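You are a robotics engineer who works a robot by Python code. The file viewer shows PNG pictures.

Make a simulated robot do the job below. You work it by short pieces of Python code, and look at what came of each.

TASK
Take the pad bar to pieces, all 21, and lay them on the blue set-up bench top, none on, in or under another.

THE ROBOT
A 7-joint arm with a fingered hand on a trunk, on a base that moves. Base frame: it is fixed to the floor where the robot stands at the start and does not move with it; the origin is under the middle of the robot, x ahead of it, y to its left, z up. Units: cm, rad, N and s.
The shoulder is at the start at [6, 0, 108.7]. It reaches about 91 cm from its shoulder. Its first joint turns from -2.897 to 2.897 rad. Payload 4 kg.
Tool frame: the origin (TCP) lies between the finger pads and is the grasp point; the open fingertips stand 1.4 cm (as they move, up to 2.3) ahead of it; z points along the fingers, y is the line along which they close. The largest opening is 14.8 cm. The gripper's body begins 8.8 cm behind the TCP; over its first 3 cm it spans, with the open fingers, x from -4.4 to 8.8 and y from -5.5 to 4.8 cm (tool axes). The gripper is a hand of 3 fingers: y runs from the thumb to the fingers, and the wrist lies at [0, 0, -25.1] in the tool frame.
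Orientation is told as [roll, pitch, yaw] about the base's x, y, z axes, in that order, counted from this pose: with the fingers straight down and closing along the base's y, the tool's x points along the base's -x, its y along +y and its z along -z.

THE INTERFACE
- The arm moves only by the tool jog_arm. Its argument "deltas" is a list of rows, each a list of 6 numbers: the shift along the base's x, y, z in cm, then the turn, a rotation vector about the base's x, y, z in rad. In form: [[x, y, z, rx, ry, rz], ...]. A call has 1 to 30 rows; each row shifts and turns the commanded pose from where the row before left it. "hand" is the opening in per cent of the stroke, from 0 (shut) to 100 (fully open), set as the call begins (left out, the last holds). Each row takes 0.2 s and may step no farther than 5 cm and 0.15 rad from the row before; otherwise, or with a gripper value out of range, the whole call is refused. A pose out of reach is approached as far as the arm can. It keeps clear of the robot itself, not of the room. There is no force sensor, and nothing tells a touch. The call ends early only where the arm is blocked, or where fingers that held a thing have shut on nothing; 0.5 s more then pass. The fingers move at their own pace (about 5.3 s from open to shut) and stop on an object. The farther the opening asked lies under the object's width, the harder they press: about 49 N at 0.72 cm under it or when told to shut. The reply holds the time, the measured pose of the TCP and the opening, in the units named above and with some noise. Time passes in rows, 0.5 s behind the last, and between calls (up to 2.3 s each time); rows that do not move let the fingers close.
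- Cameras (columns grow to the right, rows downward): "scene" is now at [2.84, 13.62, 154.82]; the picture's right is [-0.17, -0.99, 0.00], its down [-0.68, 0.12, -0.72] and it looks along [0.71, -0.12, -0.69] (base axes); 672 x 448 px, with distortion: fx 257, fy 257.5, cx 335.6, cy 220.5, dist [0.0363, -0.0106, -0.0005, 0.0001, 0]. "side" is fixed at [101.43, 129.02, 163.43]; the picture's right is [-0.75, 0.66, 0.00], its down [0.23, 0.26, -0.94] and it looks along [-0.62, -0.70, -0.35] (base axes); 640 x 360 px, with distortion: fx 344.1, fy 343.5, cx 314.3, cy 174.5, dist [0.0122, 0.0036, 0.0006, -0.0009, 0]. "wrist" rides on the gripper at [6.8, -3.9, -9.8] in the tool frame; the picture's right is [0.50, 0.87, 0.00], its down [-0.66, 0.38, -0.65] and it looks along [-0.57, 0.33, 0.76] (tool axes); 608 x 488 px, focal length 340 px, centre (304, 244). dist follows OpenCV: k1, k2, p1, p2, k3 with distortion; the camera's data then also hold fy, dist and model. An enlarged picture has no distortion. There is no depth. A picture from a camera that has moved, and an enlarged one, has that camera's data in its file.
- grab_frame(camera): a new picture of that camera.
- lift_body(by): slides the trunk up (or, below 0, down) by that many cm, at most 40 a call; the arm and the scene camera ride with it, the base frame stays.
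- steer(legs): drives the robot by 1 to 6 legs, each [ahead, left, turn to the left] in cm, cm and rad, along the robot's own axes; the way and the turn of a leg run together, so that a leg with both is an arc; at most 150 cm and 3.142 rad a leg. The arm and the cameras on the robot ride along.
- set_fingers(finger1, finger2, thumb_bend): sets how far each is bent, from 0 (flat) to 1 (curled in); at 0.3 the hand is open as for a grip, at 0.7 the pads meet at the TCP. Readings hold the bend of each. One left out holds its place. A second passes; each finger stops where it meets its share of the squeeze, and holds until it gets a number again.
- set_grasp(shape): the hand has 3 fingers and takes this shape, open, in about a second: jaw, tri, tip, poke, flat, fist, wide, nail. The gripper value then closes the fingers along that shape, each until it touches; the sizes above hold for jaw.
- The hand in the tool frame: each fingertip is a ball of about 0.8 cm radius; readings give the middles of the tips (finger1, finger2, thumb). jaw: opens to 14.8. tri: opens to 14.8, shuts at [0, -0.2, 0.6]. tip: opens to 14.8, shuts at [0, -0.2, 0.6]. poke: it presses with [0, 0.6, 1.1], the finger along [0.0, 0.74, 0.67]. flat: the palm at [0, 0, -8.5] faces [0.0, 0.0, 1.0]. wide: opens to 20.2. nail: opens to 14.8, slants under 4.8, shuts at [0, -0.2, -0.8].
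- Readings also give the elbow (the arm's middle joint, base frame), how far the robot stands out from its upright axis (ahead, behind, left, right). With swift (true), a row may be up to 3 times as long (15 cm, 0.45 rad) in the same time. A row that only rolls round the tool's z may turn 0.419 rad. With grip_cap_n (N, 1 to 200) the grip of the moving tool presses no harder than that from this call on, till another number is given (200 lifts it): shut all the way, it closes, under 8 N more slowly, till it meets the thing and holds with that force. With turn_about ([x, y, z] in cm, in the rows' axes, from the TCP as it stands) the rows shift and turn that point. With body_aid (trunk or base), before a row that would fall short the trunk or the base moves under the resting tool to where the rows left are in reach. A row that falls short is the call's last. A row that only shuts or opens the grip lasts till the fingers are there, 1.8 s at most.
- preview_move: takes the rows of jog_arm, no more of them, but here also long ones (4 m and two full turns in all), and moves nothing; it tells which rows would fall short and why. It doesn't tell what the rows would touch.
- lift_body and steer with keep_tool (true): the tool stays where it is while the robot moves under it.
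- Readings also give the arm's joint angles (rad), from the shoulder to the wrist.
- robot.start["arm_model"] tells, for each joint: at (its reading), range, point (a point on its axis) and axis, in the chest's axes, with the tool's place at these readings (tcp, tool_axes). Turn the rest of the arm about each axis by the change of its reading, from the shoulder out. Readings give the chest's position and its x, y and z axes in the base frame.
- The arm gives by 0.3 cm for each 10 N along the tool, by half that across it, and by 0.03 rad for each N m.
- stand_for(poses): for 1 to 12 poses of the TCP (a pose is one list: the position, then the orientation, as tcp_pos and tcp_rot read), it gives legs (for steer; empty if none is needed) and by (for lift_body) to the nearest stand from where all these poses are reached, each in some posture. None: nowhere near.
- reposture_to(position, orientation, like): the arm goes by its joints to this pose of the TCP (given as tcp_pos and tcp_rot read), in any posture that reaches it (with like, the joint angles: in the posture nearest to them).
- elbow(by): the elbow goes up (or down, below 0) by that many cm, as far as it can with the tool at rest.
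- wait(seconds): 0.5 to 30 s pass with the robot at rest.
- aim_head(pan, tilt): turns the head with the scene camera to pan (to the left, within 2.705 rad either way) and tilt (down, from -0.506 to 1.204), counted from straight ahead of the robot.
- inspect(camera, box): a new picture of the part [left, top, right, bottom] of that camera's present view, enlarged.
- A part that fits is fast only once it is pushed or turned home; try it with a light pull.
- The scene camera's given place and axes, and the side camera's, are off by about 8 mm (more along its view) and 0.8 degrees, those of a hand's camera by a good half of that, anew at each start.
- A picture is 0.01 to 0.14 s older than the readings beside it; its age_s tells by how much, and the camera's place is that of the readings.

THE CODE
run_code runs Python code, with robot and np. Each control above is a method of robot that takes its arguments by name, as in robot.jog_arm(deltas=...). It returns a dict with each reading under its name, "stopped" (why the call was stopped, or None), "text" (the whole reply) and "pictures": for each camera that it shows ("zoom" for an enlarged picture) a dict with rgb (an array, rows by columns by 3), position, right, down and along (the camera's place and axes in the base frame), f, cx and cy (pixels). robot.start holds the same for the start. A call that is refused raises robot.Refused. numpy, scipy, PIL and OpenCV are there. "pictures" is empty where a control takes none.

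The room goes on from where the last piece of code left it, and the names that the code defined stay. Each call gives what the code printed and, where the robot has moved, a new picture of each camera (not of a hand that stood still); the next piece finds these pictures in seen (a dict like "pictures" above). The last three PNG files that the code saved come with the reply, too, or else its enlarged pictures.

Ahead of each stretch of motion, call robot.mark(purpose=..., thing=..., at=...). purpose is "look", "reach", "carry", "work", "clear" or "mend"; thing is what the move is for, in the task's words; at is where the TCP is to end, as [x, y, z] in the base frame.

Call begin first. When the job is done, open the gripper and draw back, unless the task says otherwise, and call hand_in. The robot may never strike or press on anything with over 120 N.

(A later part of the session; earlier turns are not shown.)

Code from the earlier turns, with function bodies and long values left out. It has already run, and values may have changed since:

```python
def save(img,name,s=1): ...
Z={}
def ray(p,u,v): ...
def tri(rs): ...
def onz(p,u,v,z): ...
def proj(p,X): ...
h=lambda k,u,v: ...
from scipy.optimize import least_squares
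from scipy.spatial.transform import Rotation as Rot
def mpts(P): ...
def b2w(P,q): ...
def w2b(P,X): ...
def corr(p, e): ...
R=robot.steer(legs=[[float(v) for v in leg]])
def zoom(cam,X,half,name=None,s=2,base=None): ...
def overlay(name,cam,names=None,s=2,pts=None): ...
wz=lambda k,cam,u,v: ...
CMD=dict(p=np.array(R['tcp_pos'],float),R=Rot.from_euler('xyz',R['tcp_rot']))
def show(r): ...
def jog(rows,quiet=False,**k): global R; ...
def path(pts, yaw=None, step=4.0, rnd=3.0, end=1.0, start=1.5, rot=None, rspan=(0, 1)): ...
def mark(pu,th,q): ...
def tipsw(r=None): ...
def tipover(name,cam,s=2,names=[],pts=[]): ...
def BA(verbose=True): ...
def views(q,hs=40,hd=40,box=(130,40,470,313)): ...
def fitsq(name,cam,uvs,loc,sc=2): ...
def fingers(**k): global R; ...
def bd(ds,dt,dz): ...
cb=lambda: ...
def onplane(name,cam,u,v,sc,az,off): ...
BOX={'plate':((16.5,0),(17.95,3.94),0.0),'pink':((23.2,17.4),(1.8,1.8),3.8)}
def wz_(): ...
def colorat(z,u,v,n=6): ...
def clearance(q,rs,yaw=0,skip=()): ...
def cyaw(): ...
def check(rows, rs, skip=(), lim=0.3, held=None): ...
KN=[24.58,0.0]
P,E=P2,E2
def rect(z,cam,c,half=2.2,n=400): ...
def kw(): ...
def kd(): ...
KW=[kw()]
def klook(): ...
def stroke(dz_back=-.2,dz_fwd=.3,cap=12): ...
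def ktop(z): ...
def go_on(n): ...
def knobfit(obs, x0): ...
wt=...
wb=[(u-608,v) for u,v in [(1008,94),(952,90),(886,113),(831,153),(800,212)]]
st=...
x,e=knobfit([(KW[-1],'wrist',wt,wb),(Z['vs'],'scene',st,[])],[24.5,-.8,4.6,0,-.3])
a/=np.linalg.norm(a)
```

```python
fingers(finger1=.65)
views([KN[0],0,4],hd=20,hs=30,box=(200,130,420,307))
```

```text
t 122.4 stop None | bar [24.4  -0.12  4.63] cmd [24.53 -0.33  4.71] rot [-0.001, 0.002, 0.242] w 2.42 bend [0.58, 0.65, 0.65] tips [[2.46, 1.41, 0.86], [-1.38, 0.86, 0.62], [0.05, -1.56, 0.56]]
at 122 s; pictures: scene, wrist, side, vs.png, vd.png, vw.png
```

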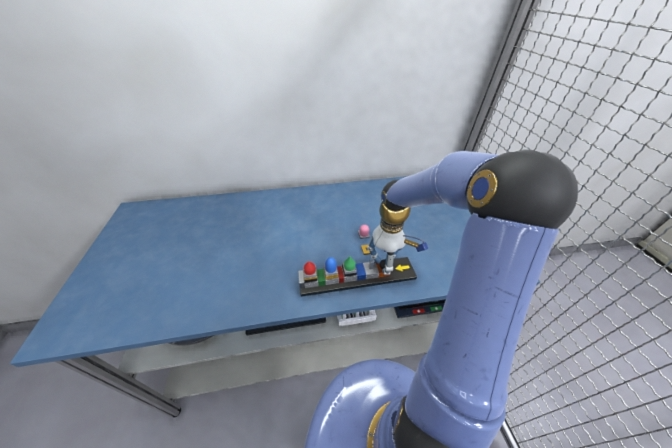

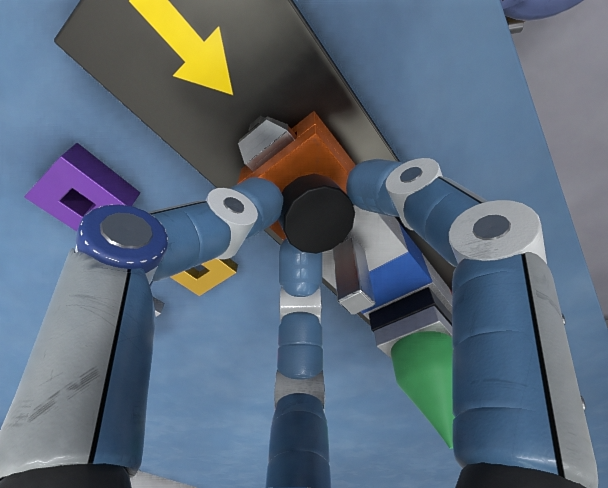

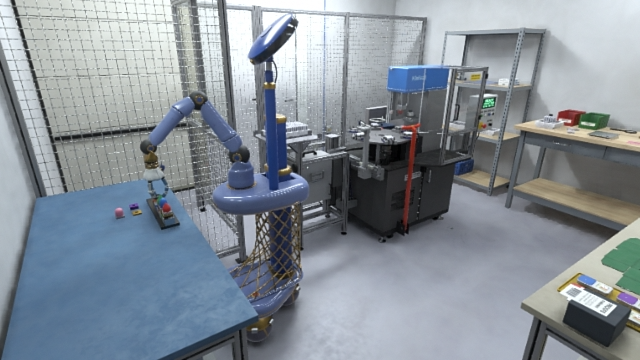

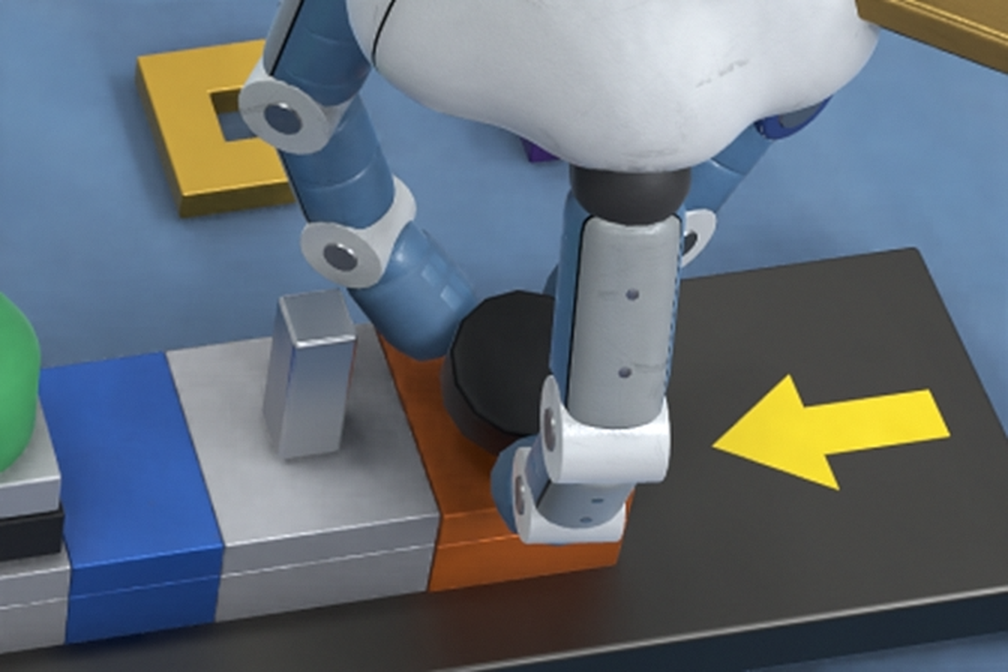

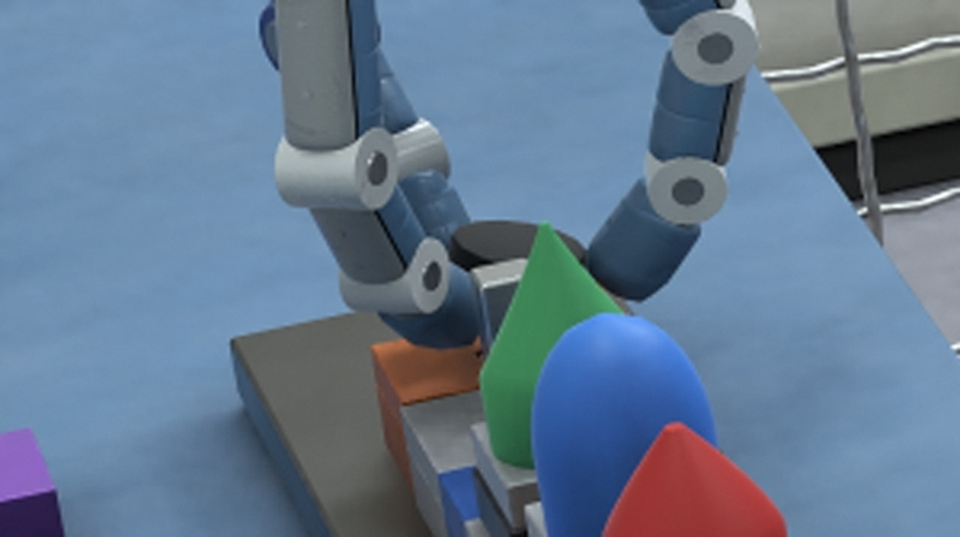

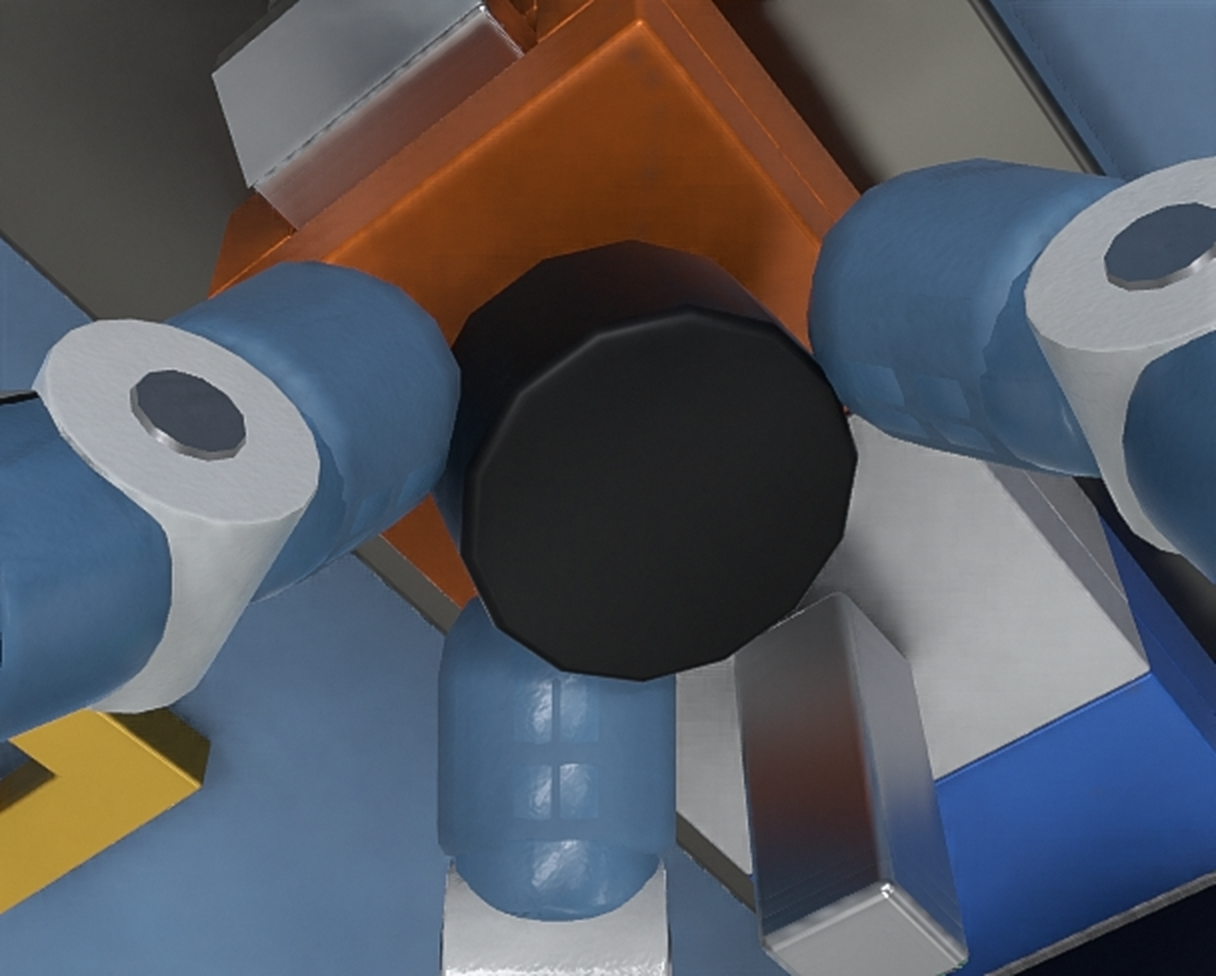

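```python
mark('work','thumb screw',cb()+[.2,-.35,2.6])
jog([bd(0,-.08,.25),bd(0,-.13,.45),bd(0,-.14,.8),bd(.2,0,1.1)])
views([KN[0],0,5],hd=20,hs=30,box=(200,100,420,277))
```

```text
t 123.7 stop None | bar [24.78 -0.62  7.2 ] cmd [24.73 -0.68  7.31] rot [-0.001, 0.004, 0.242] w 1.23 bend [0.65, 0.68, 0.66] tips [[1.52, 0.93, 0.6], [-1.12, 0.69, 0.59], [0.06, -1.42, 0.54]]
at 124 s; pictures: scene, wrist, side, vs.png, vd.png, vw.png
```

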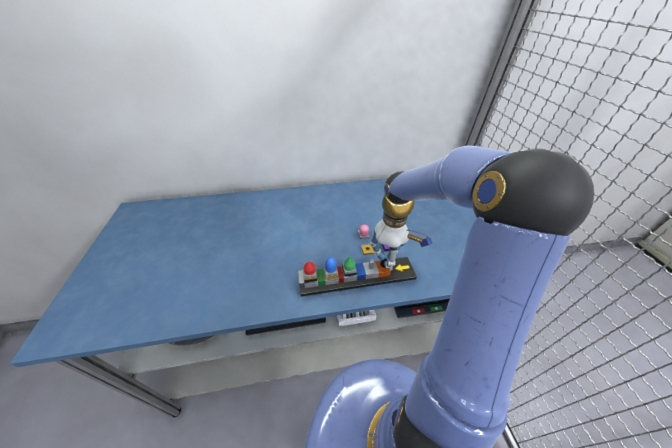

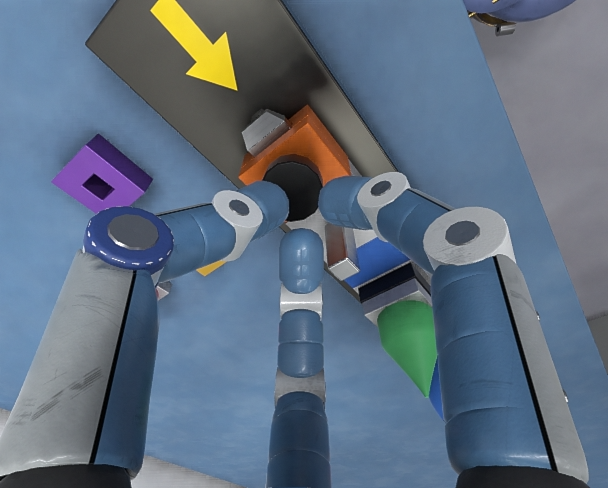

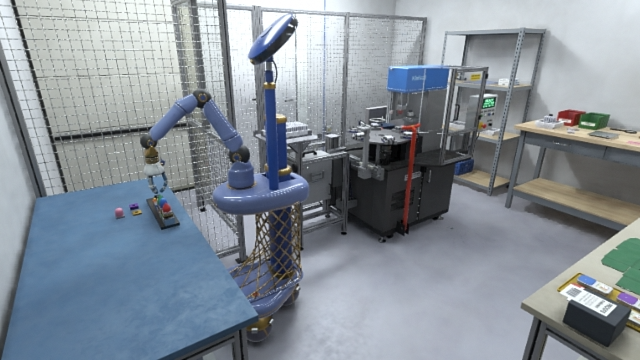

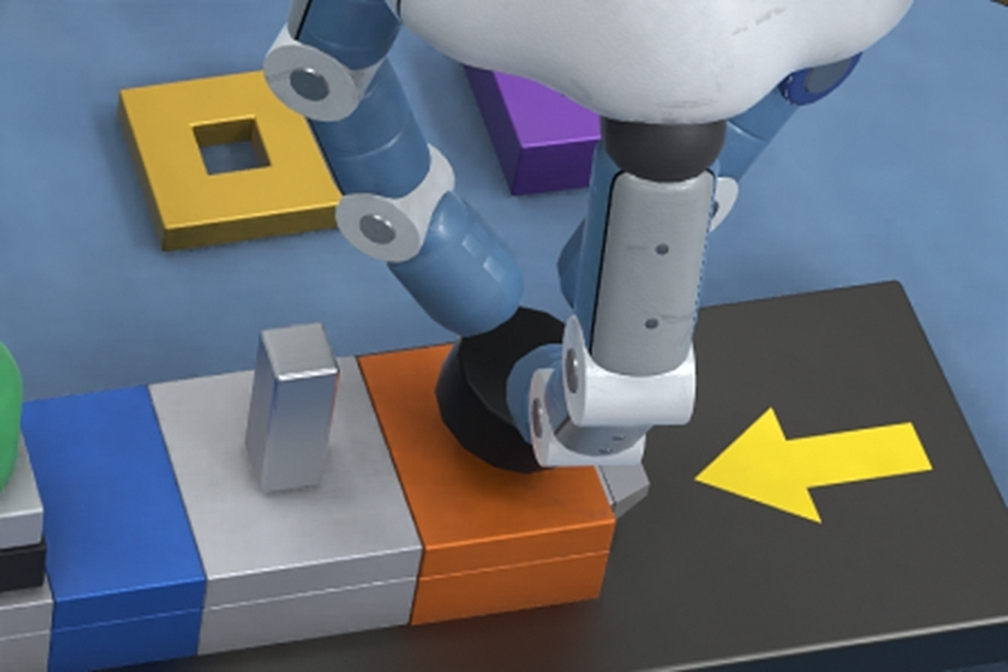

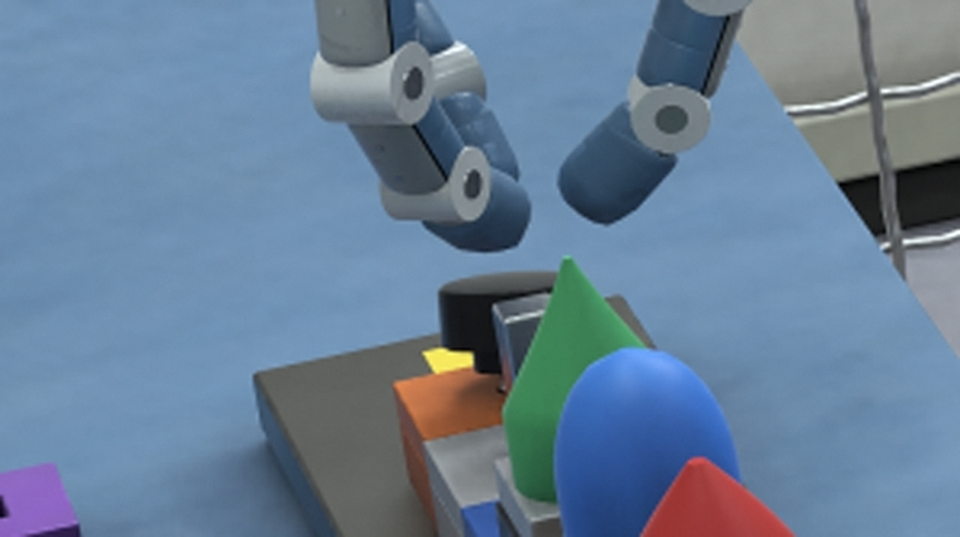

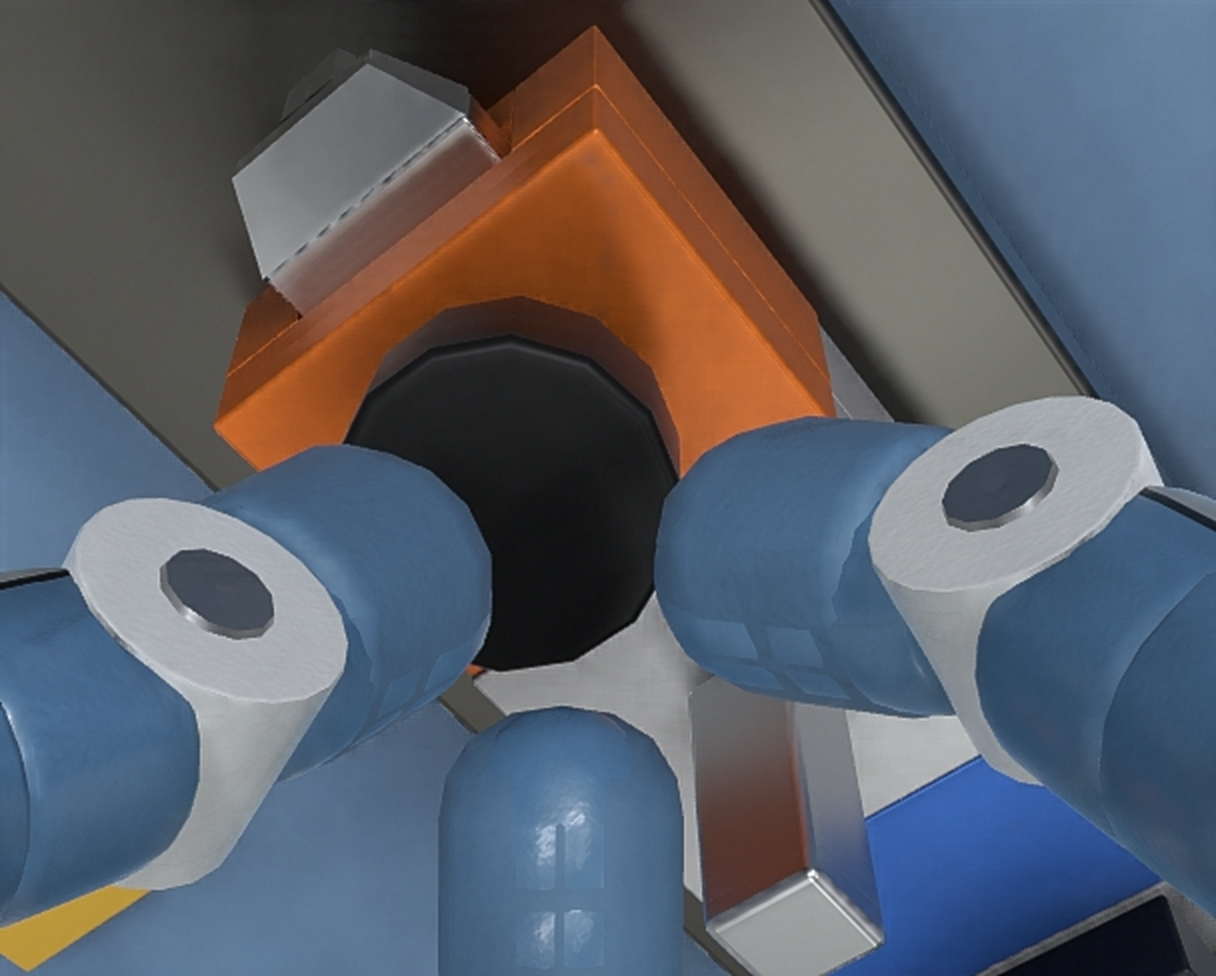

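```python
wt=[(u/2,v/2) for u,v in [(362,401),(427,351),(508,335),(586,355),(648,409),(676,475),(638,620),(574,660),(497,670)]]
wb=[(u/2,v/2) for u,v in [(388,353),(448,308),(521,296),(594,315),(651,368)]]
st=[(u/1.5,v/1.5) for u,v in [(521,306),(549,314),(462,343),(467,378),(487,409)]]
sb=[(u/1.5,v/1.5) for u,v in [(437,388),(443,418),(464,447),(494,465),(528,472)]]
dt=[(u/1.5,v/1.5) for u,v in [(439,290),(455,280),(490,272),(530,271),(460,296),(490,296)]]
x,e=knobfit([(Z['vw'],'wrist',wt,wb),(Z['vs'],'scene',st,sb)],[25,-.4,4.6,.2,-.2]);print(x,e,np.degrees(np.arctan(np.hypot(*x[3:]))))
zoom('side',b2w(P,[24.6,0,4]),20,'vd',s=2)
save(Z['vd']['rgb'][110:260,230:400],'vd.png',6)
```

```text
[24.98 -0.35  4.69  0.19 -0.13] 0.05584569791587257 13.17359180963078
at 124 s; pictures: vd.png
```

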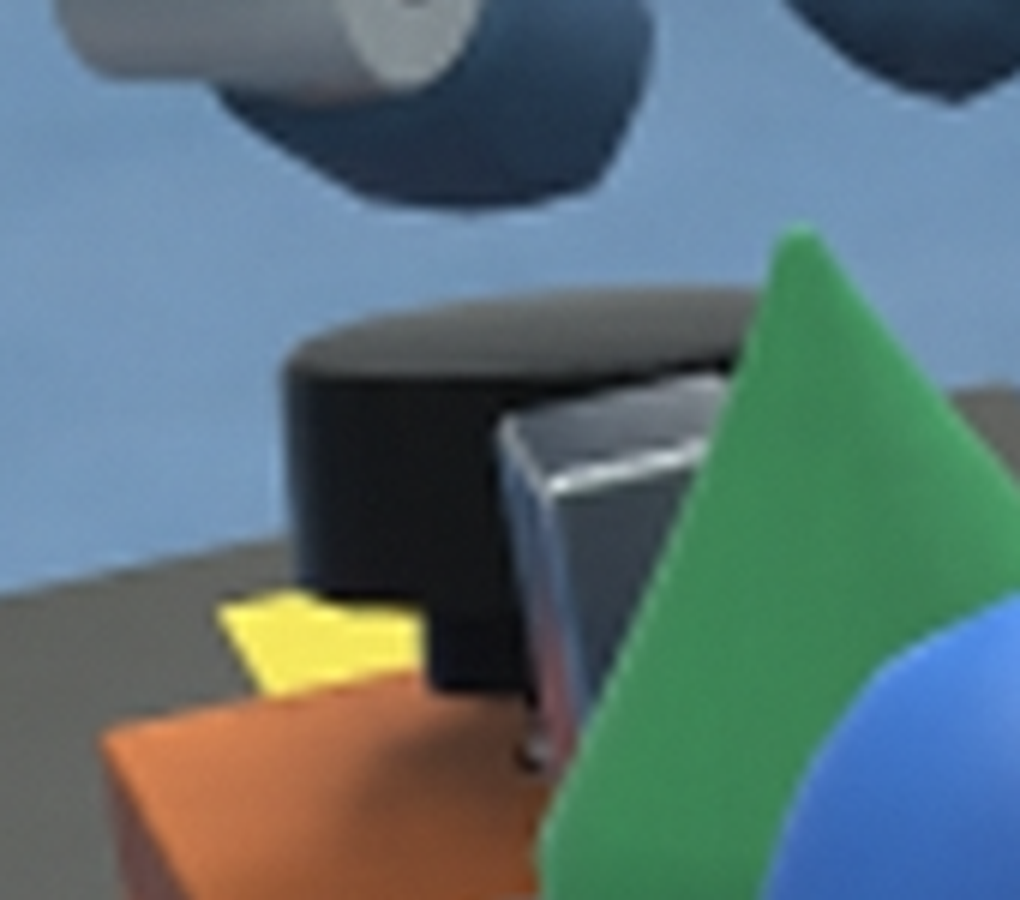

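```python
mark('mend','thumb screw',[24.7,-.1,4.6])
fingers(finger1=.57,finger2=.57,thumb_bend=.57)
rows=path([[24.75,-.3,6.9],[24.72,-.28,4.65]],yaw=np.radians(-21),end=.6,rnd=.5)
jog(check(rows,3.2,skip=('knob',),lim=.25),hand=32,grip_cap_n=20)
jog([[0]*6],hand=0)
views([KN[0],0,4],hd=20,hs=30,box=(200,130,420,307))
```

```text
t 125.0 stop None | bar [24.77 -0.62  7.18] cmd [24.73 -0.68  7.31] rot [-0.002, 0.006, 0.244] w 4.11 bend [0.58, 0.6, 0.56] tips [[2.76, 1.58, 0.61], [-2.4, 1.35, 0.51], [-0.03, -3.4, 0.63]]
  clear {'post4': 0.61, 'blocks': 0.73}
t 126.6 stop None | bar [24.69 -0.25  4.62] cmd [24.72 -0.28  4.65] rot [-0.001, 0.001, -0.5] w 4.73 bend [0.57, 0.57, 0.57] tips [[2.79, 1.63, 0.57], [-2.71, 1.57, 0.58], [0.01, -3.2, 0.59]]
t 128.0 stop None | bar [24.71 -0.23  4.62] cmd [24.72 -0.28  4.65] rot [-0.002, 0.001, -0.498] w 2.28 bend [0.63, 0.65, 0.64] tips [[1.82, 1.14, 0.42], [-1.47, 0.87, 0.62], [0.03, -1.79, 0.53]]
at 128 s; pictures: scene, wrist, side, vs.png, vd.png, vw.png
```

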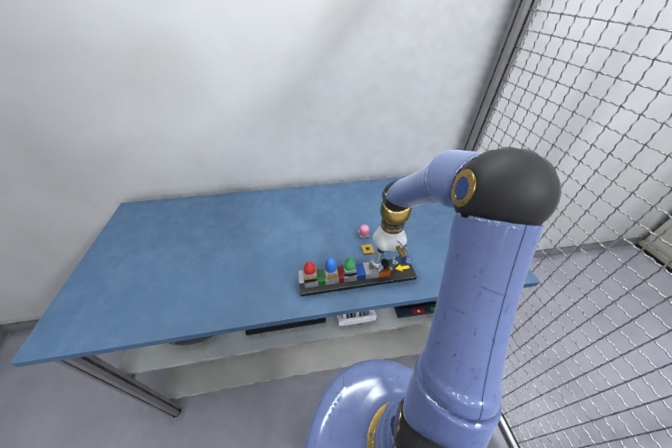

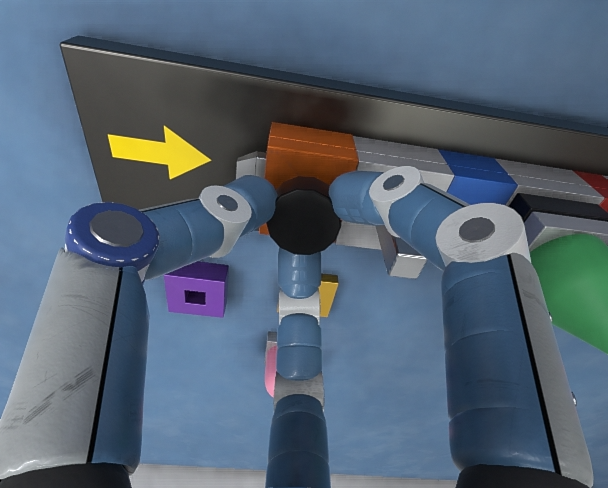

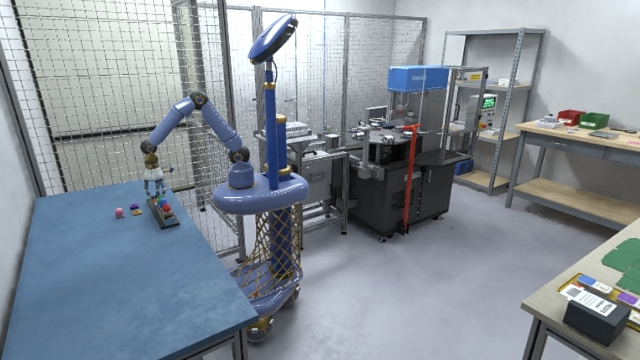

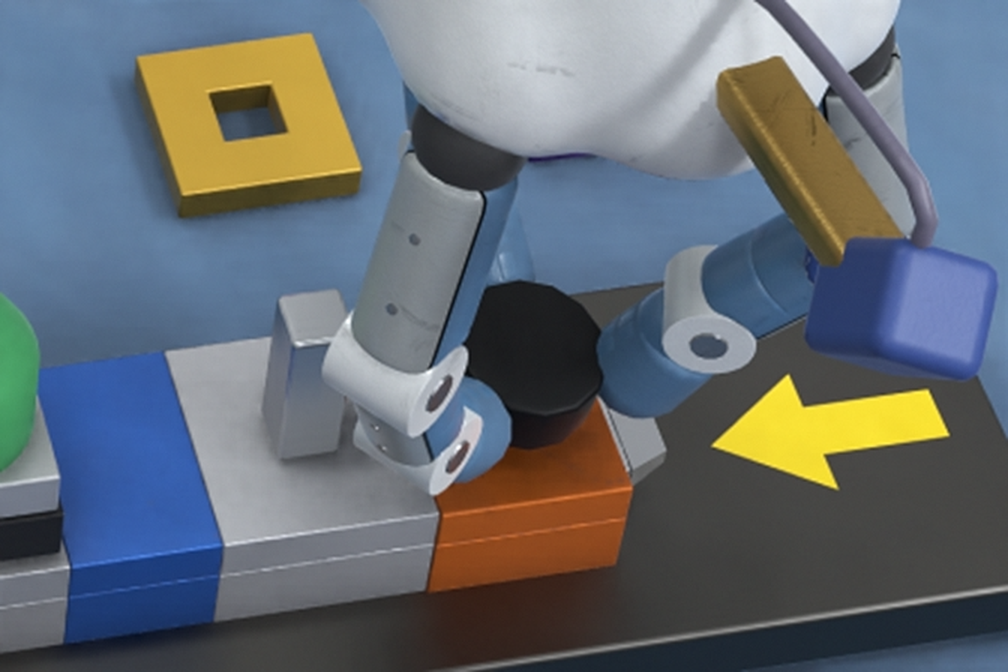

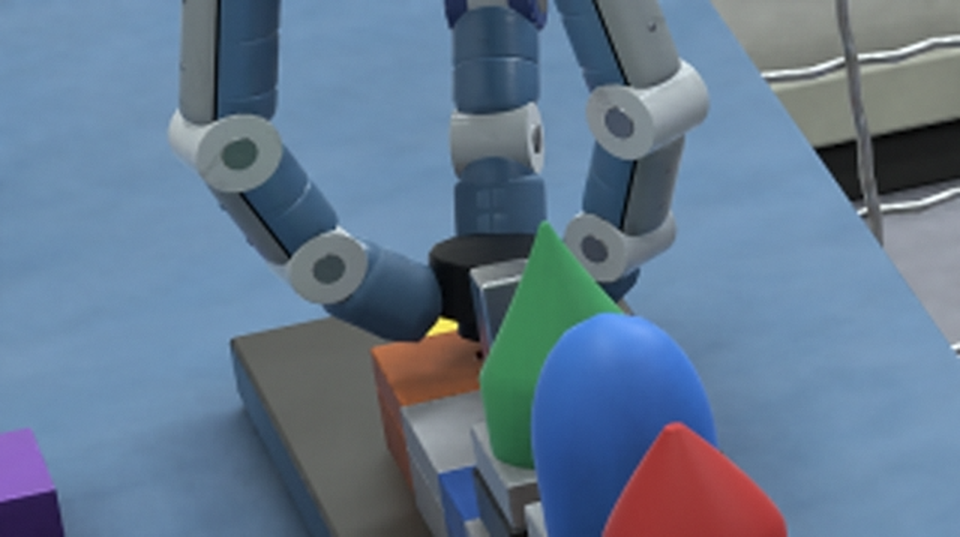

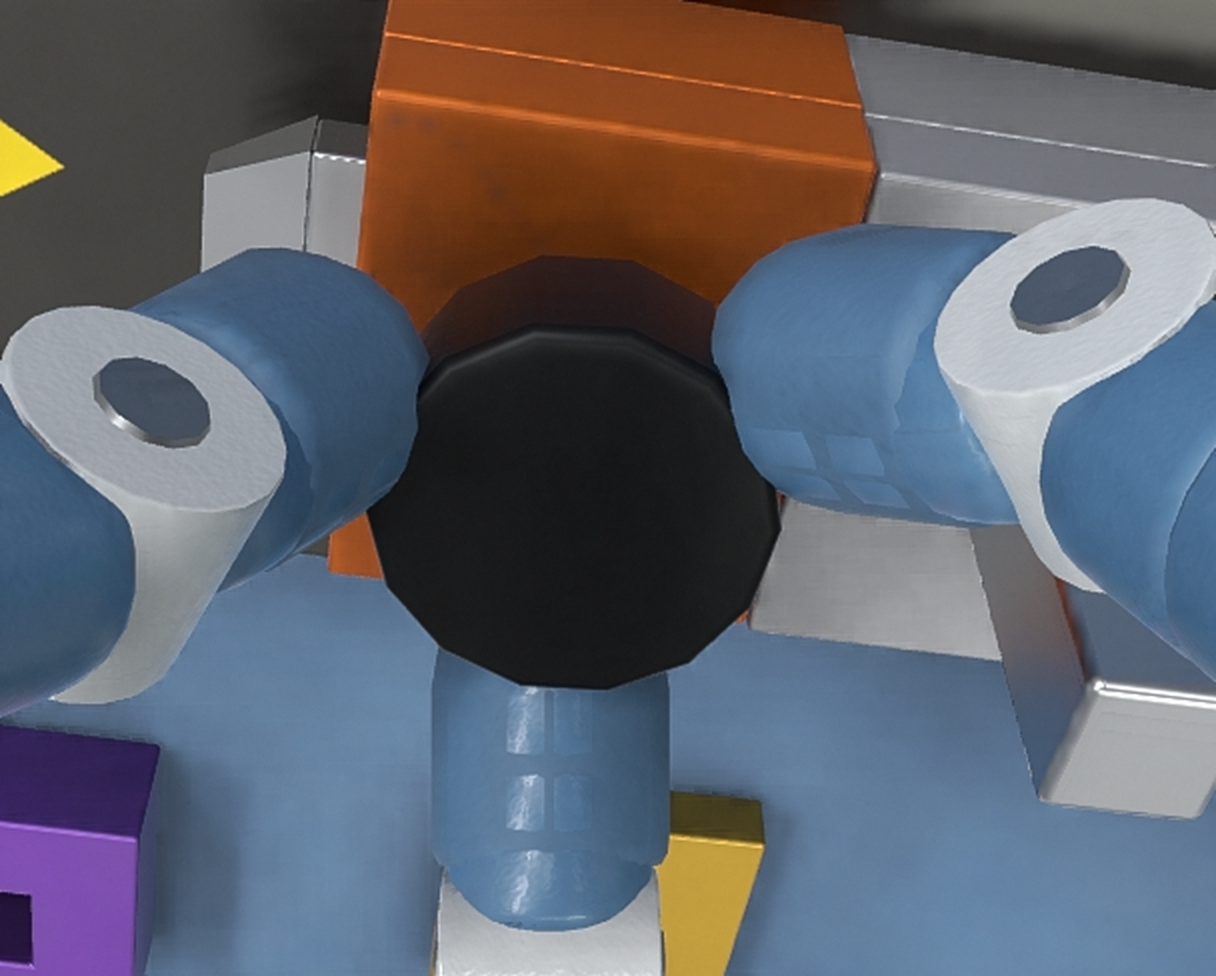

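```python
mark('work','thumb screw',cb()+[0,0,.7])
rows=np.array([bd(0,0,d) for d in (.1,.15,.2,.25)]);rows[:,5]=[.15,.2,.2,.15]
jog(check(rows,2.0,skip=('knob',),lim=.25))
views([KN[0],0,4],hd=20,hs=30,box=(200,130,420,307))
```

```text
clear {'blocks': 0.75, 'post4': 0.63}
Traceback (most recent call last):
  File "code45", line 4, in <module>
    jog(check(rows,2.0,skip=('knob',),lim=.25))
    ~~~^^^^^^^^^^^^^^^^^^^^^^^^^^^^^^^^^^^^^^^^
  File "code7", line 21, in jog
    R=robot.jog_arm(deltas=rows.tolist(),**k)
Refused: row 3 steps farther than a row can; nothing moved
at 128 s; pictures: scene, wrist, side
```

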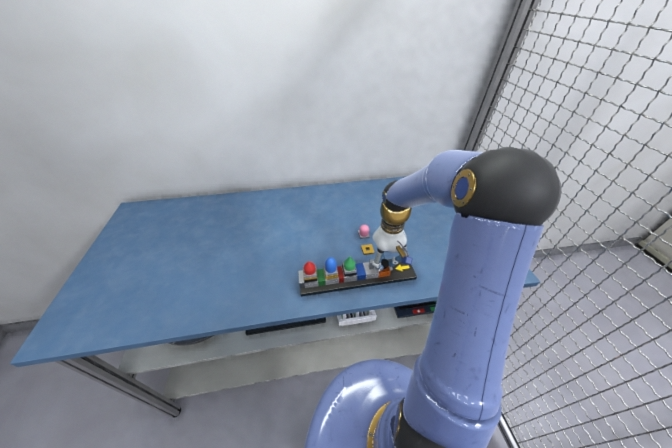

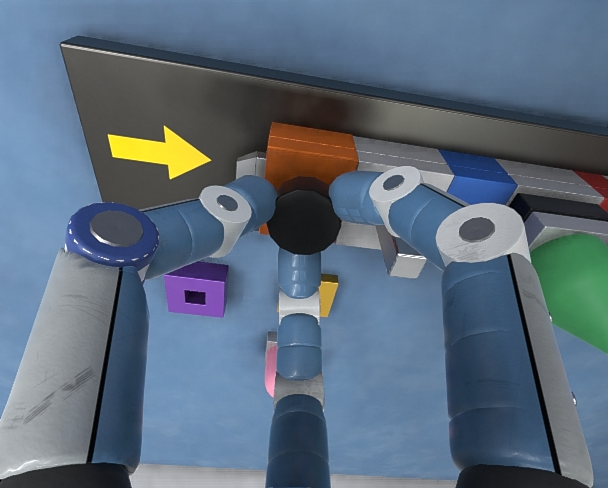

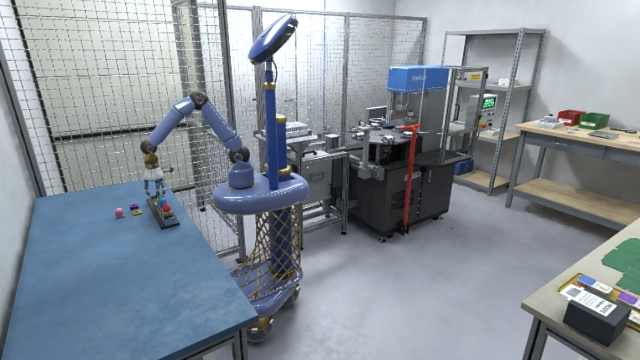

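```python
rows=np.array([bd(0,0,d) for d in (.08,.1,.14,.18,.25)]);rows[:,5]=.14
jog(check(rows,2.0,skip=('knob',),lim=.25))
views([KN[0],0,4],hd=20,hs=30,box=(200,130,420,307))
```

```text
clear {'blocks': 0.75, 'post4': 0.63}
t 129.5 stop None | bar [24.78 -0.07  5.23] cmd [24.72 -0.28  5.4 ] rot [-0.001, 0.002, 0.208] w 2.33 bend [0.63, 0.66, 0.64] tips [[1.81, 1.03, 0.54], [-1.47, 0.87, 0.62], [0.03, -1.79, 0.53]]
at 129 s; pictures: scene, wrist, side, vs.png, vd.png, vw.png
```

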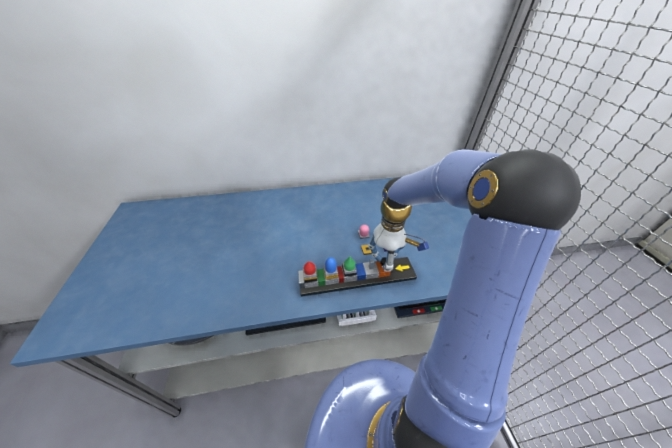

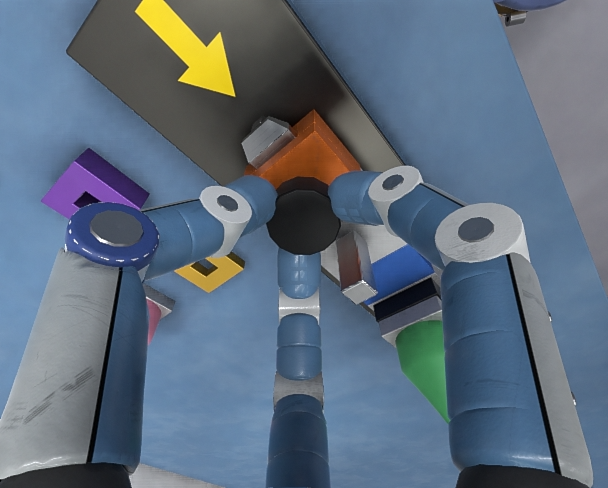

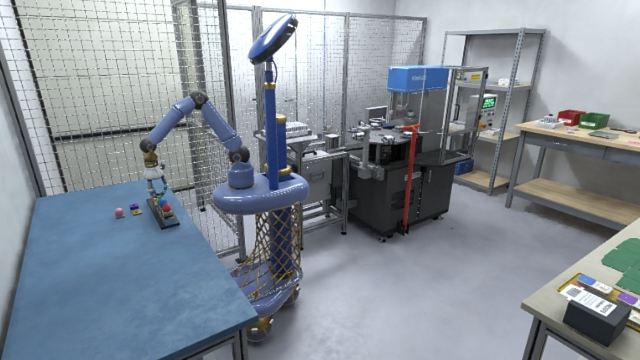

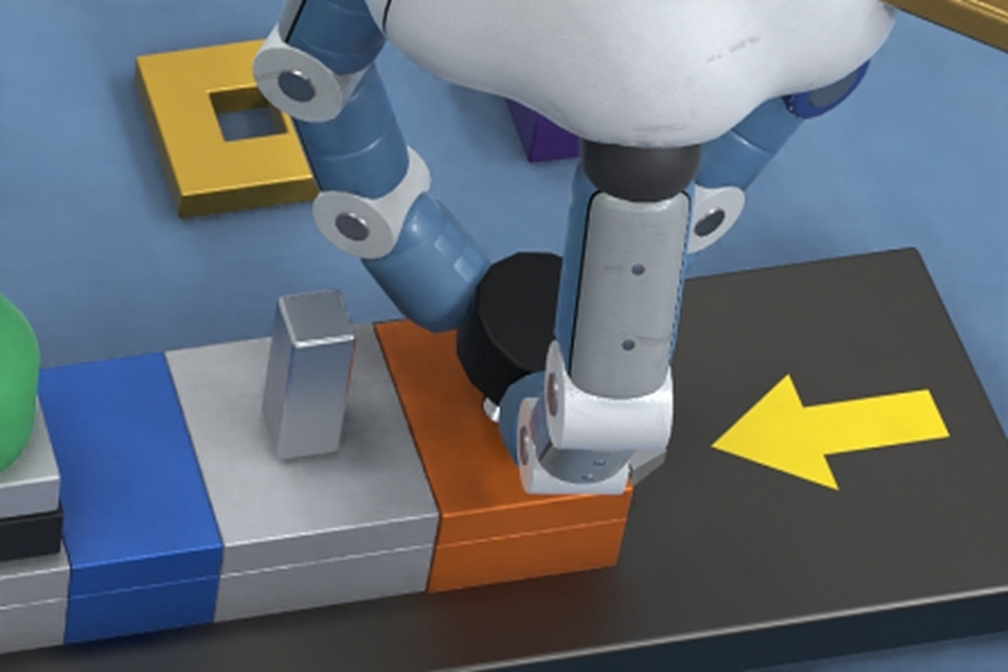

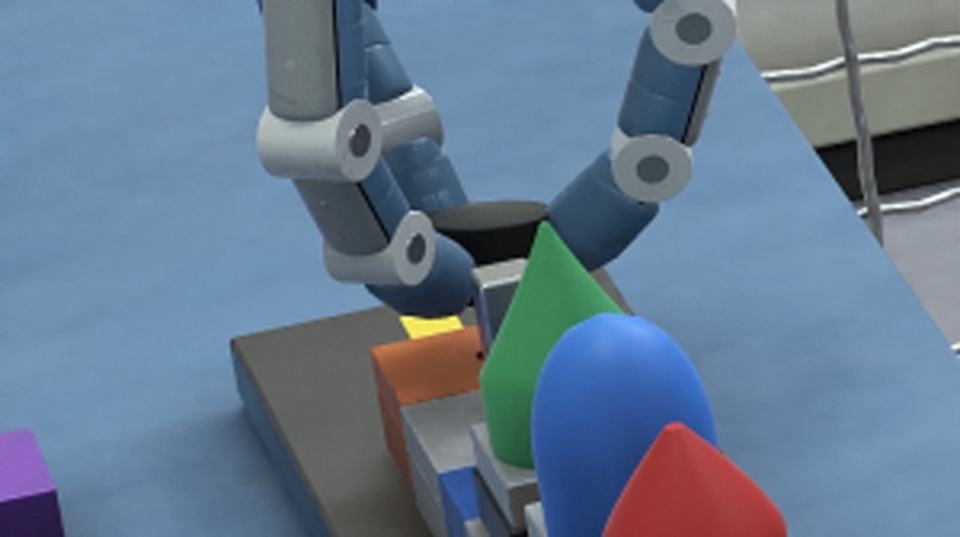

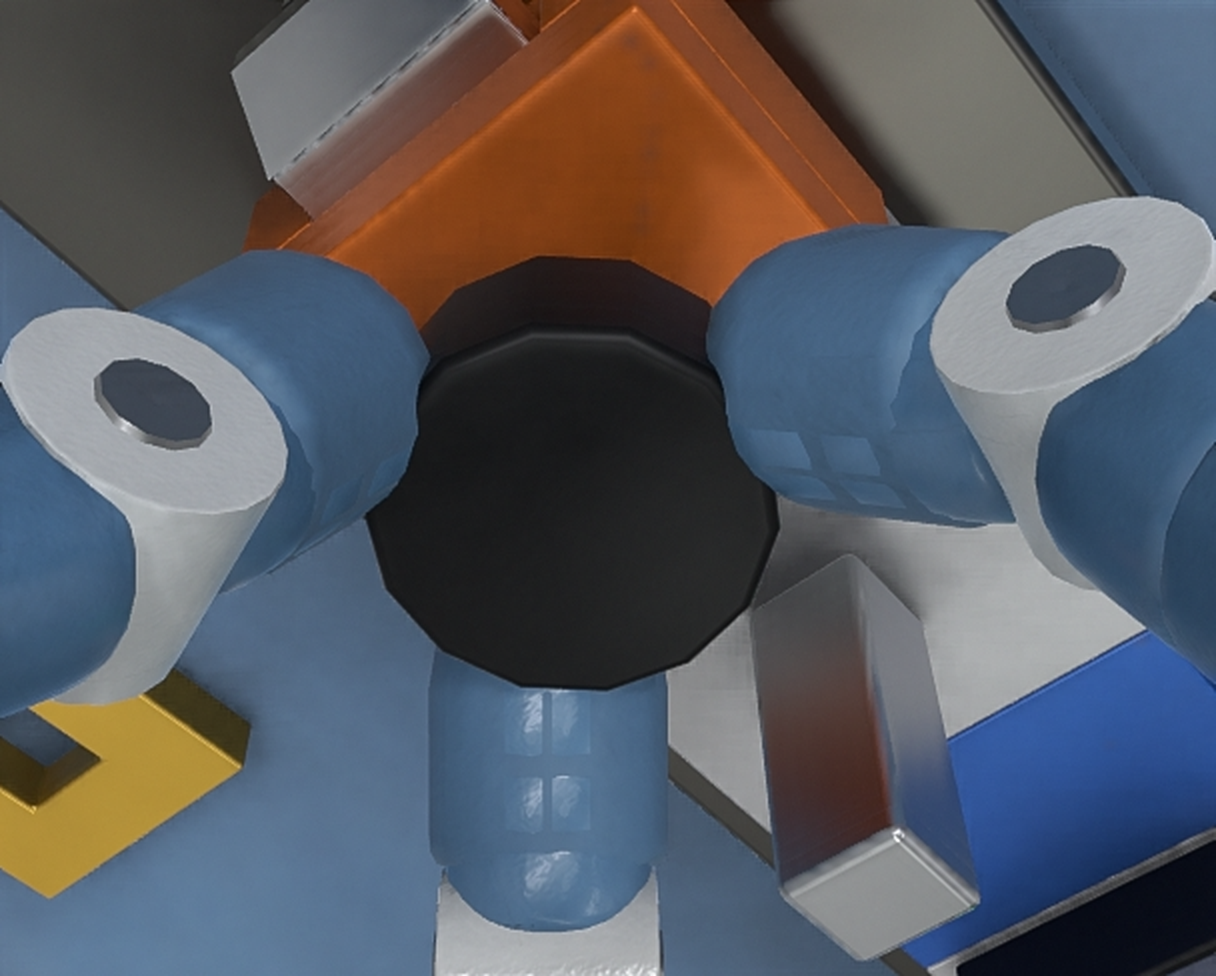

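```python
wt=[(u/2,v/2) for u,v in [(435,365),(529,324),(631,329),(717,376),(778,528),(750,605),(689,664),(606,690),(519,686),(440,648),(385,585),(365,515)]]
wb=[(u/2,v/2) for u,v in [(456,289),(541,257),(631,260),(708,302)]]
st=[(u/1.5,v/1.5) for u,v in [(518,253),(550,254),(489,270),(474,299),(478,330),(494,357),(523,372)]]
x,e=knobfit([(Z['vw'],'wrist',wt,wb),(Z['vs'],'scene',st,[])],[25,-.4,5.4,.2,-.2]);print(x,e,np.degrees(np.arctan(np.hypot(*x[3:]))))
a=np.r_[x[3:],1];a/=np.linalg.norm(a)
B2W=np.array([bd(1,0,0)[:3],bd(0,1,0)[:3],bd(0,0,1)[:3]]).T
kt=B2W@(x[:3]-w2b(P,R['tcp_pos']));ka=B2W@a
lean=B2W@np.array([.76,-.65,0]);Rt=Rot.from_rotvec(np.cross([0,0,1],lean)*np.radians(27))
kt2,ka2=Rt.apply(kt),Rt.apply(ka);print('tilt',np.degrees(np.arccos(ka2[2])),'top',kt2,'tip',kt2-2.7*ka2)
q=[37,17,4.0]
rows=path([[24.9,-.35,8.3],[q[0],q[1],7.5],q],rot=Rt*CMD['R'],rspan=(.3,.95),start=.6,rnd=2.5)
print(robot.preview_move(deltas=rows.tolist())['text'])
mark('carry','thumb screw',[37,17,.6])
jog(check(rows,2.0,skip=('knob',)));del BOX['knob']
views([37,17,2],hd=25,hs=35,box=(160,60,440,285))
```

```text
[24.78 -0.39  5.39  0.15 -0.15] 0.07790654391078577 11.853585273266374
tilt 38.82008718854071 top [-0.35  0.01  0.04] tip [ 0.94  1.1  -2.06]
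every row is in reach
fingertips at the last pose, as now bent (base frame): [[69.6, -55.4, 90.9], [72.7, -55.1, 92.1], [71.9, -57.8, 91.0]]
  clear {'post4': 0.65}
t 131.8 stop None | bar [36.95 17.16  3.87] cmd [37. 17.  4.] rot [0.252, -0.402, 0.153] w 2.33 bend [0.63, 0.66, 0.64] tips [[1.81, 1.03, 0.54], [-1.32, 0.79, 0.56], [0.03, -1.79, 0.53]]
at 132 s; pictures: scene, wrist, side, vs.png, vd.png, vw.png
```

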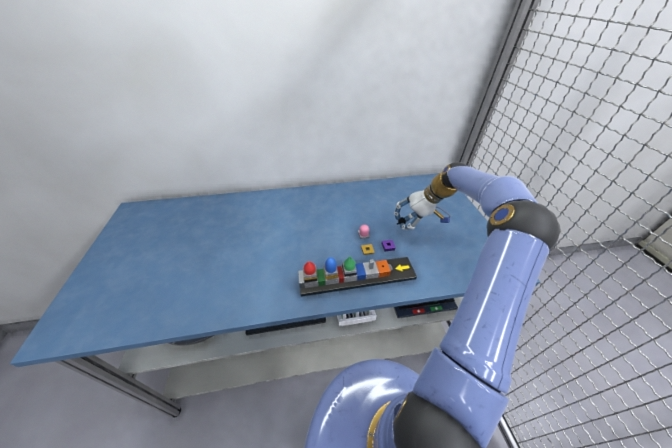

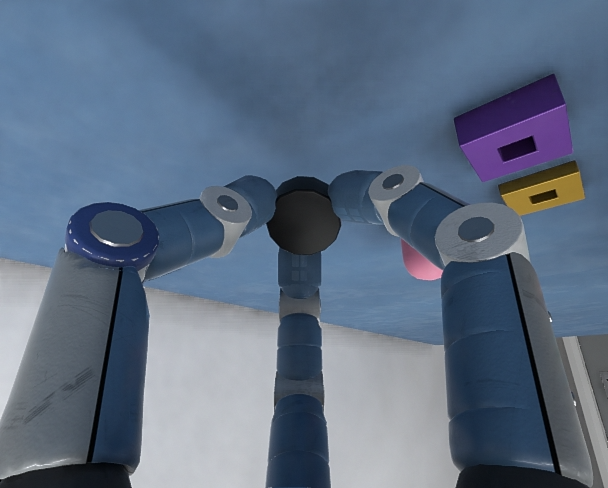

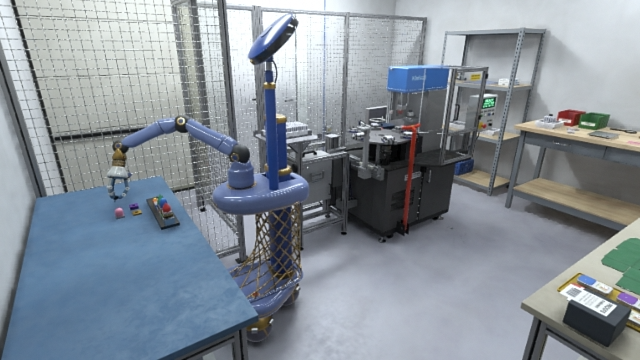

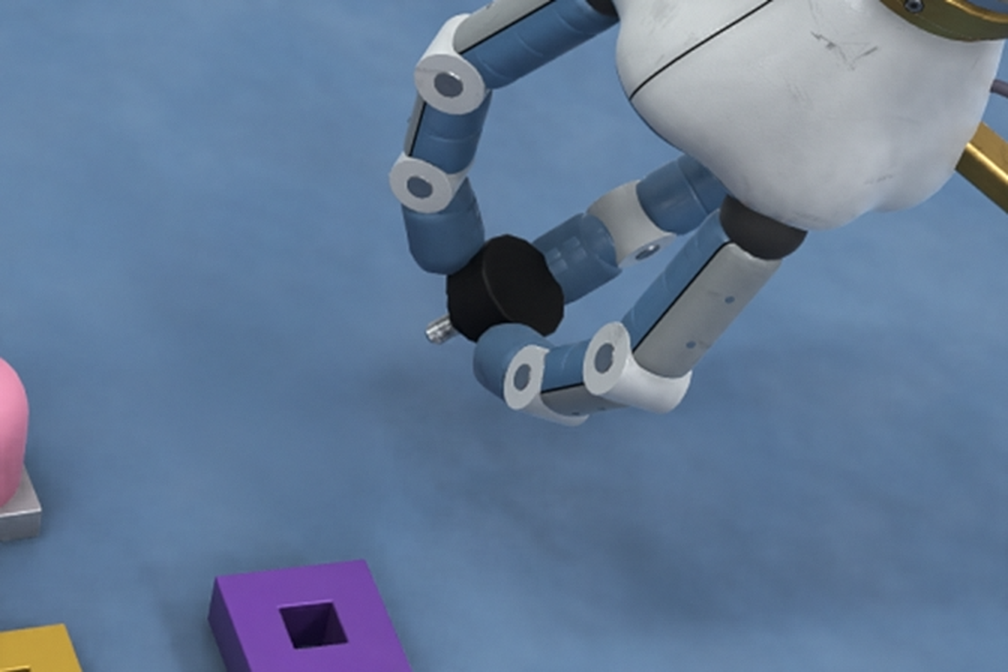

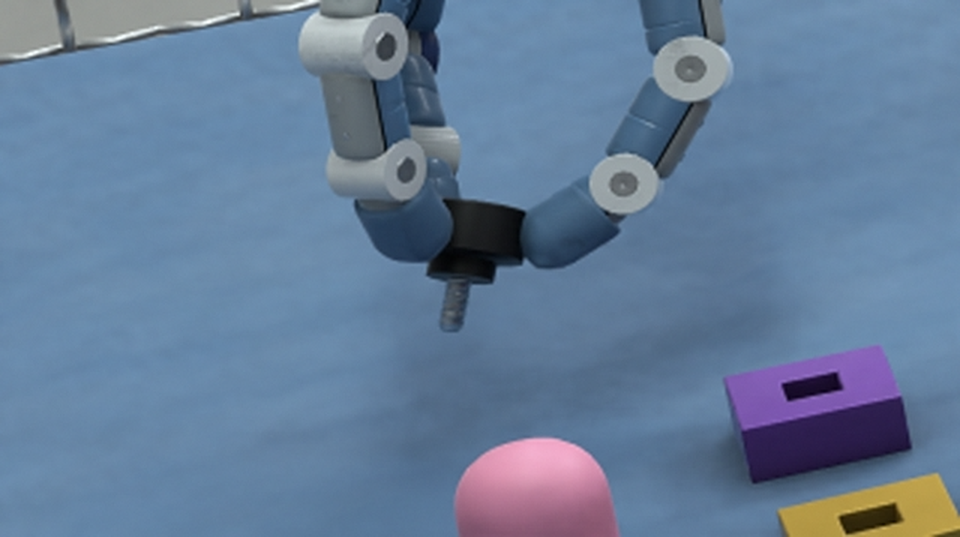

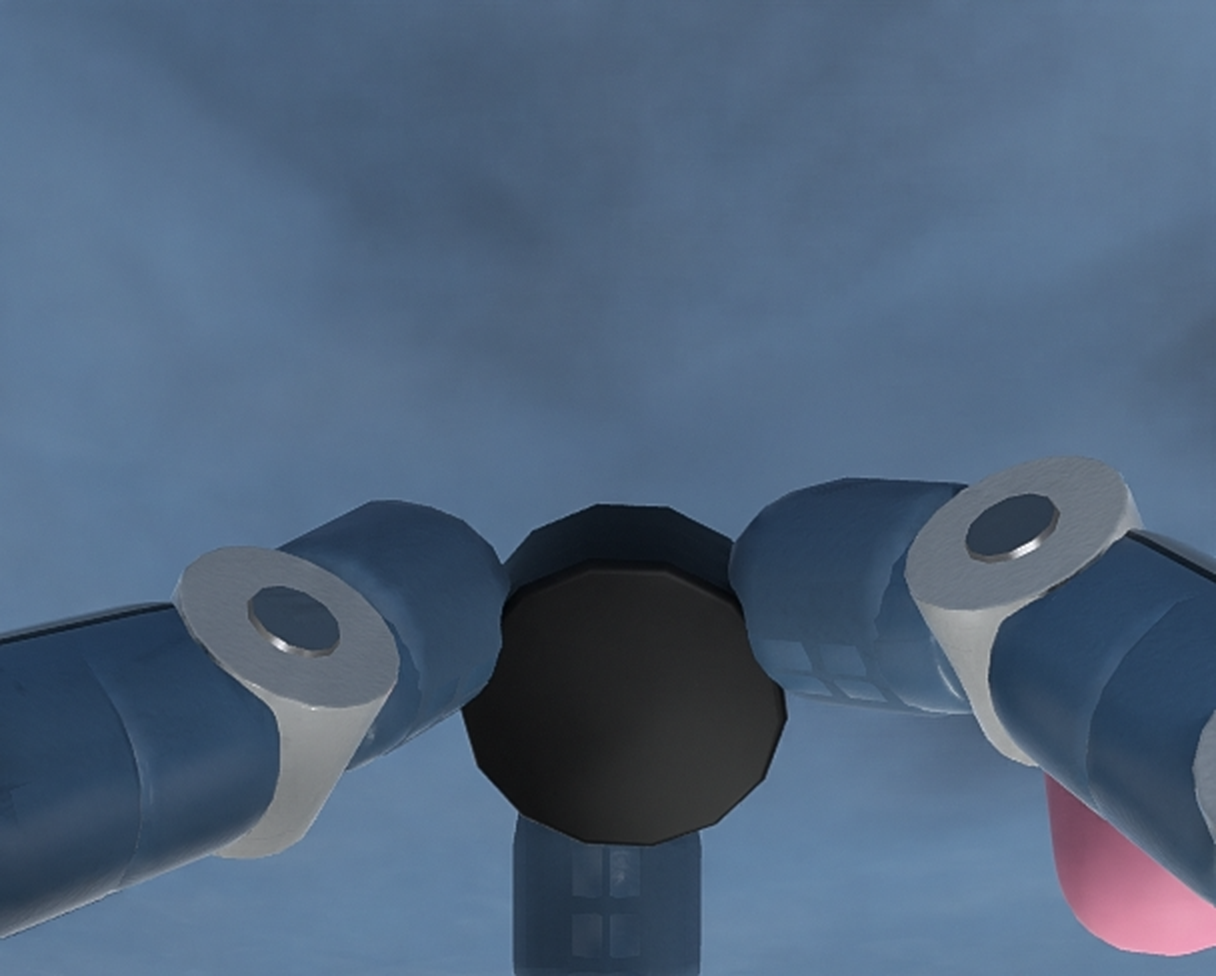

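```python
rz=lambda k,cam,u,v,s=1.5:ray(corr(Z[k],E[cam]),u/s,v/s)
X,e=tri([rz('vs','scene',432,335),rz('vd','side',451,326)]);tip=w2b(P,X);print('tip',tip,e)
for s_uv,d_uv in (((215,576),(744,431)),((364,560),(724,378))):
    X,e=tri([rz('vs','scene',*s_uv),rz('vd','side',*d_uv)]);print('purple top',w2b(P,X),e)
pw=corr(seen['wrist'],E['wrist'])
X,e=tri([rz('vd','side',881,346),ray(pw,454,119)]);print(w2b(P,X),e)
X,e=tri([rz('vd','side',724,378),rz('vs','scene',364,560),ray(pw,481,181)]);print(w2b(P,X),e)
```

```text
tip [35.48 18.02  1.56] [0.02, 0.02]
purple top [28.23 12.35 -0.07] [0.07, 0.07]
purple top [32.   12.3  -0.08] [0.03, 0.03]
[33.56 10.17 -0.54] [1.78, 1.78]
[31.28 12.    0.68] [0.56, 0.51, 0.55]
at 132 s; pictures: none, as the robot has not moved
```

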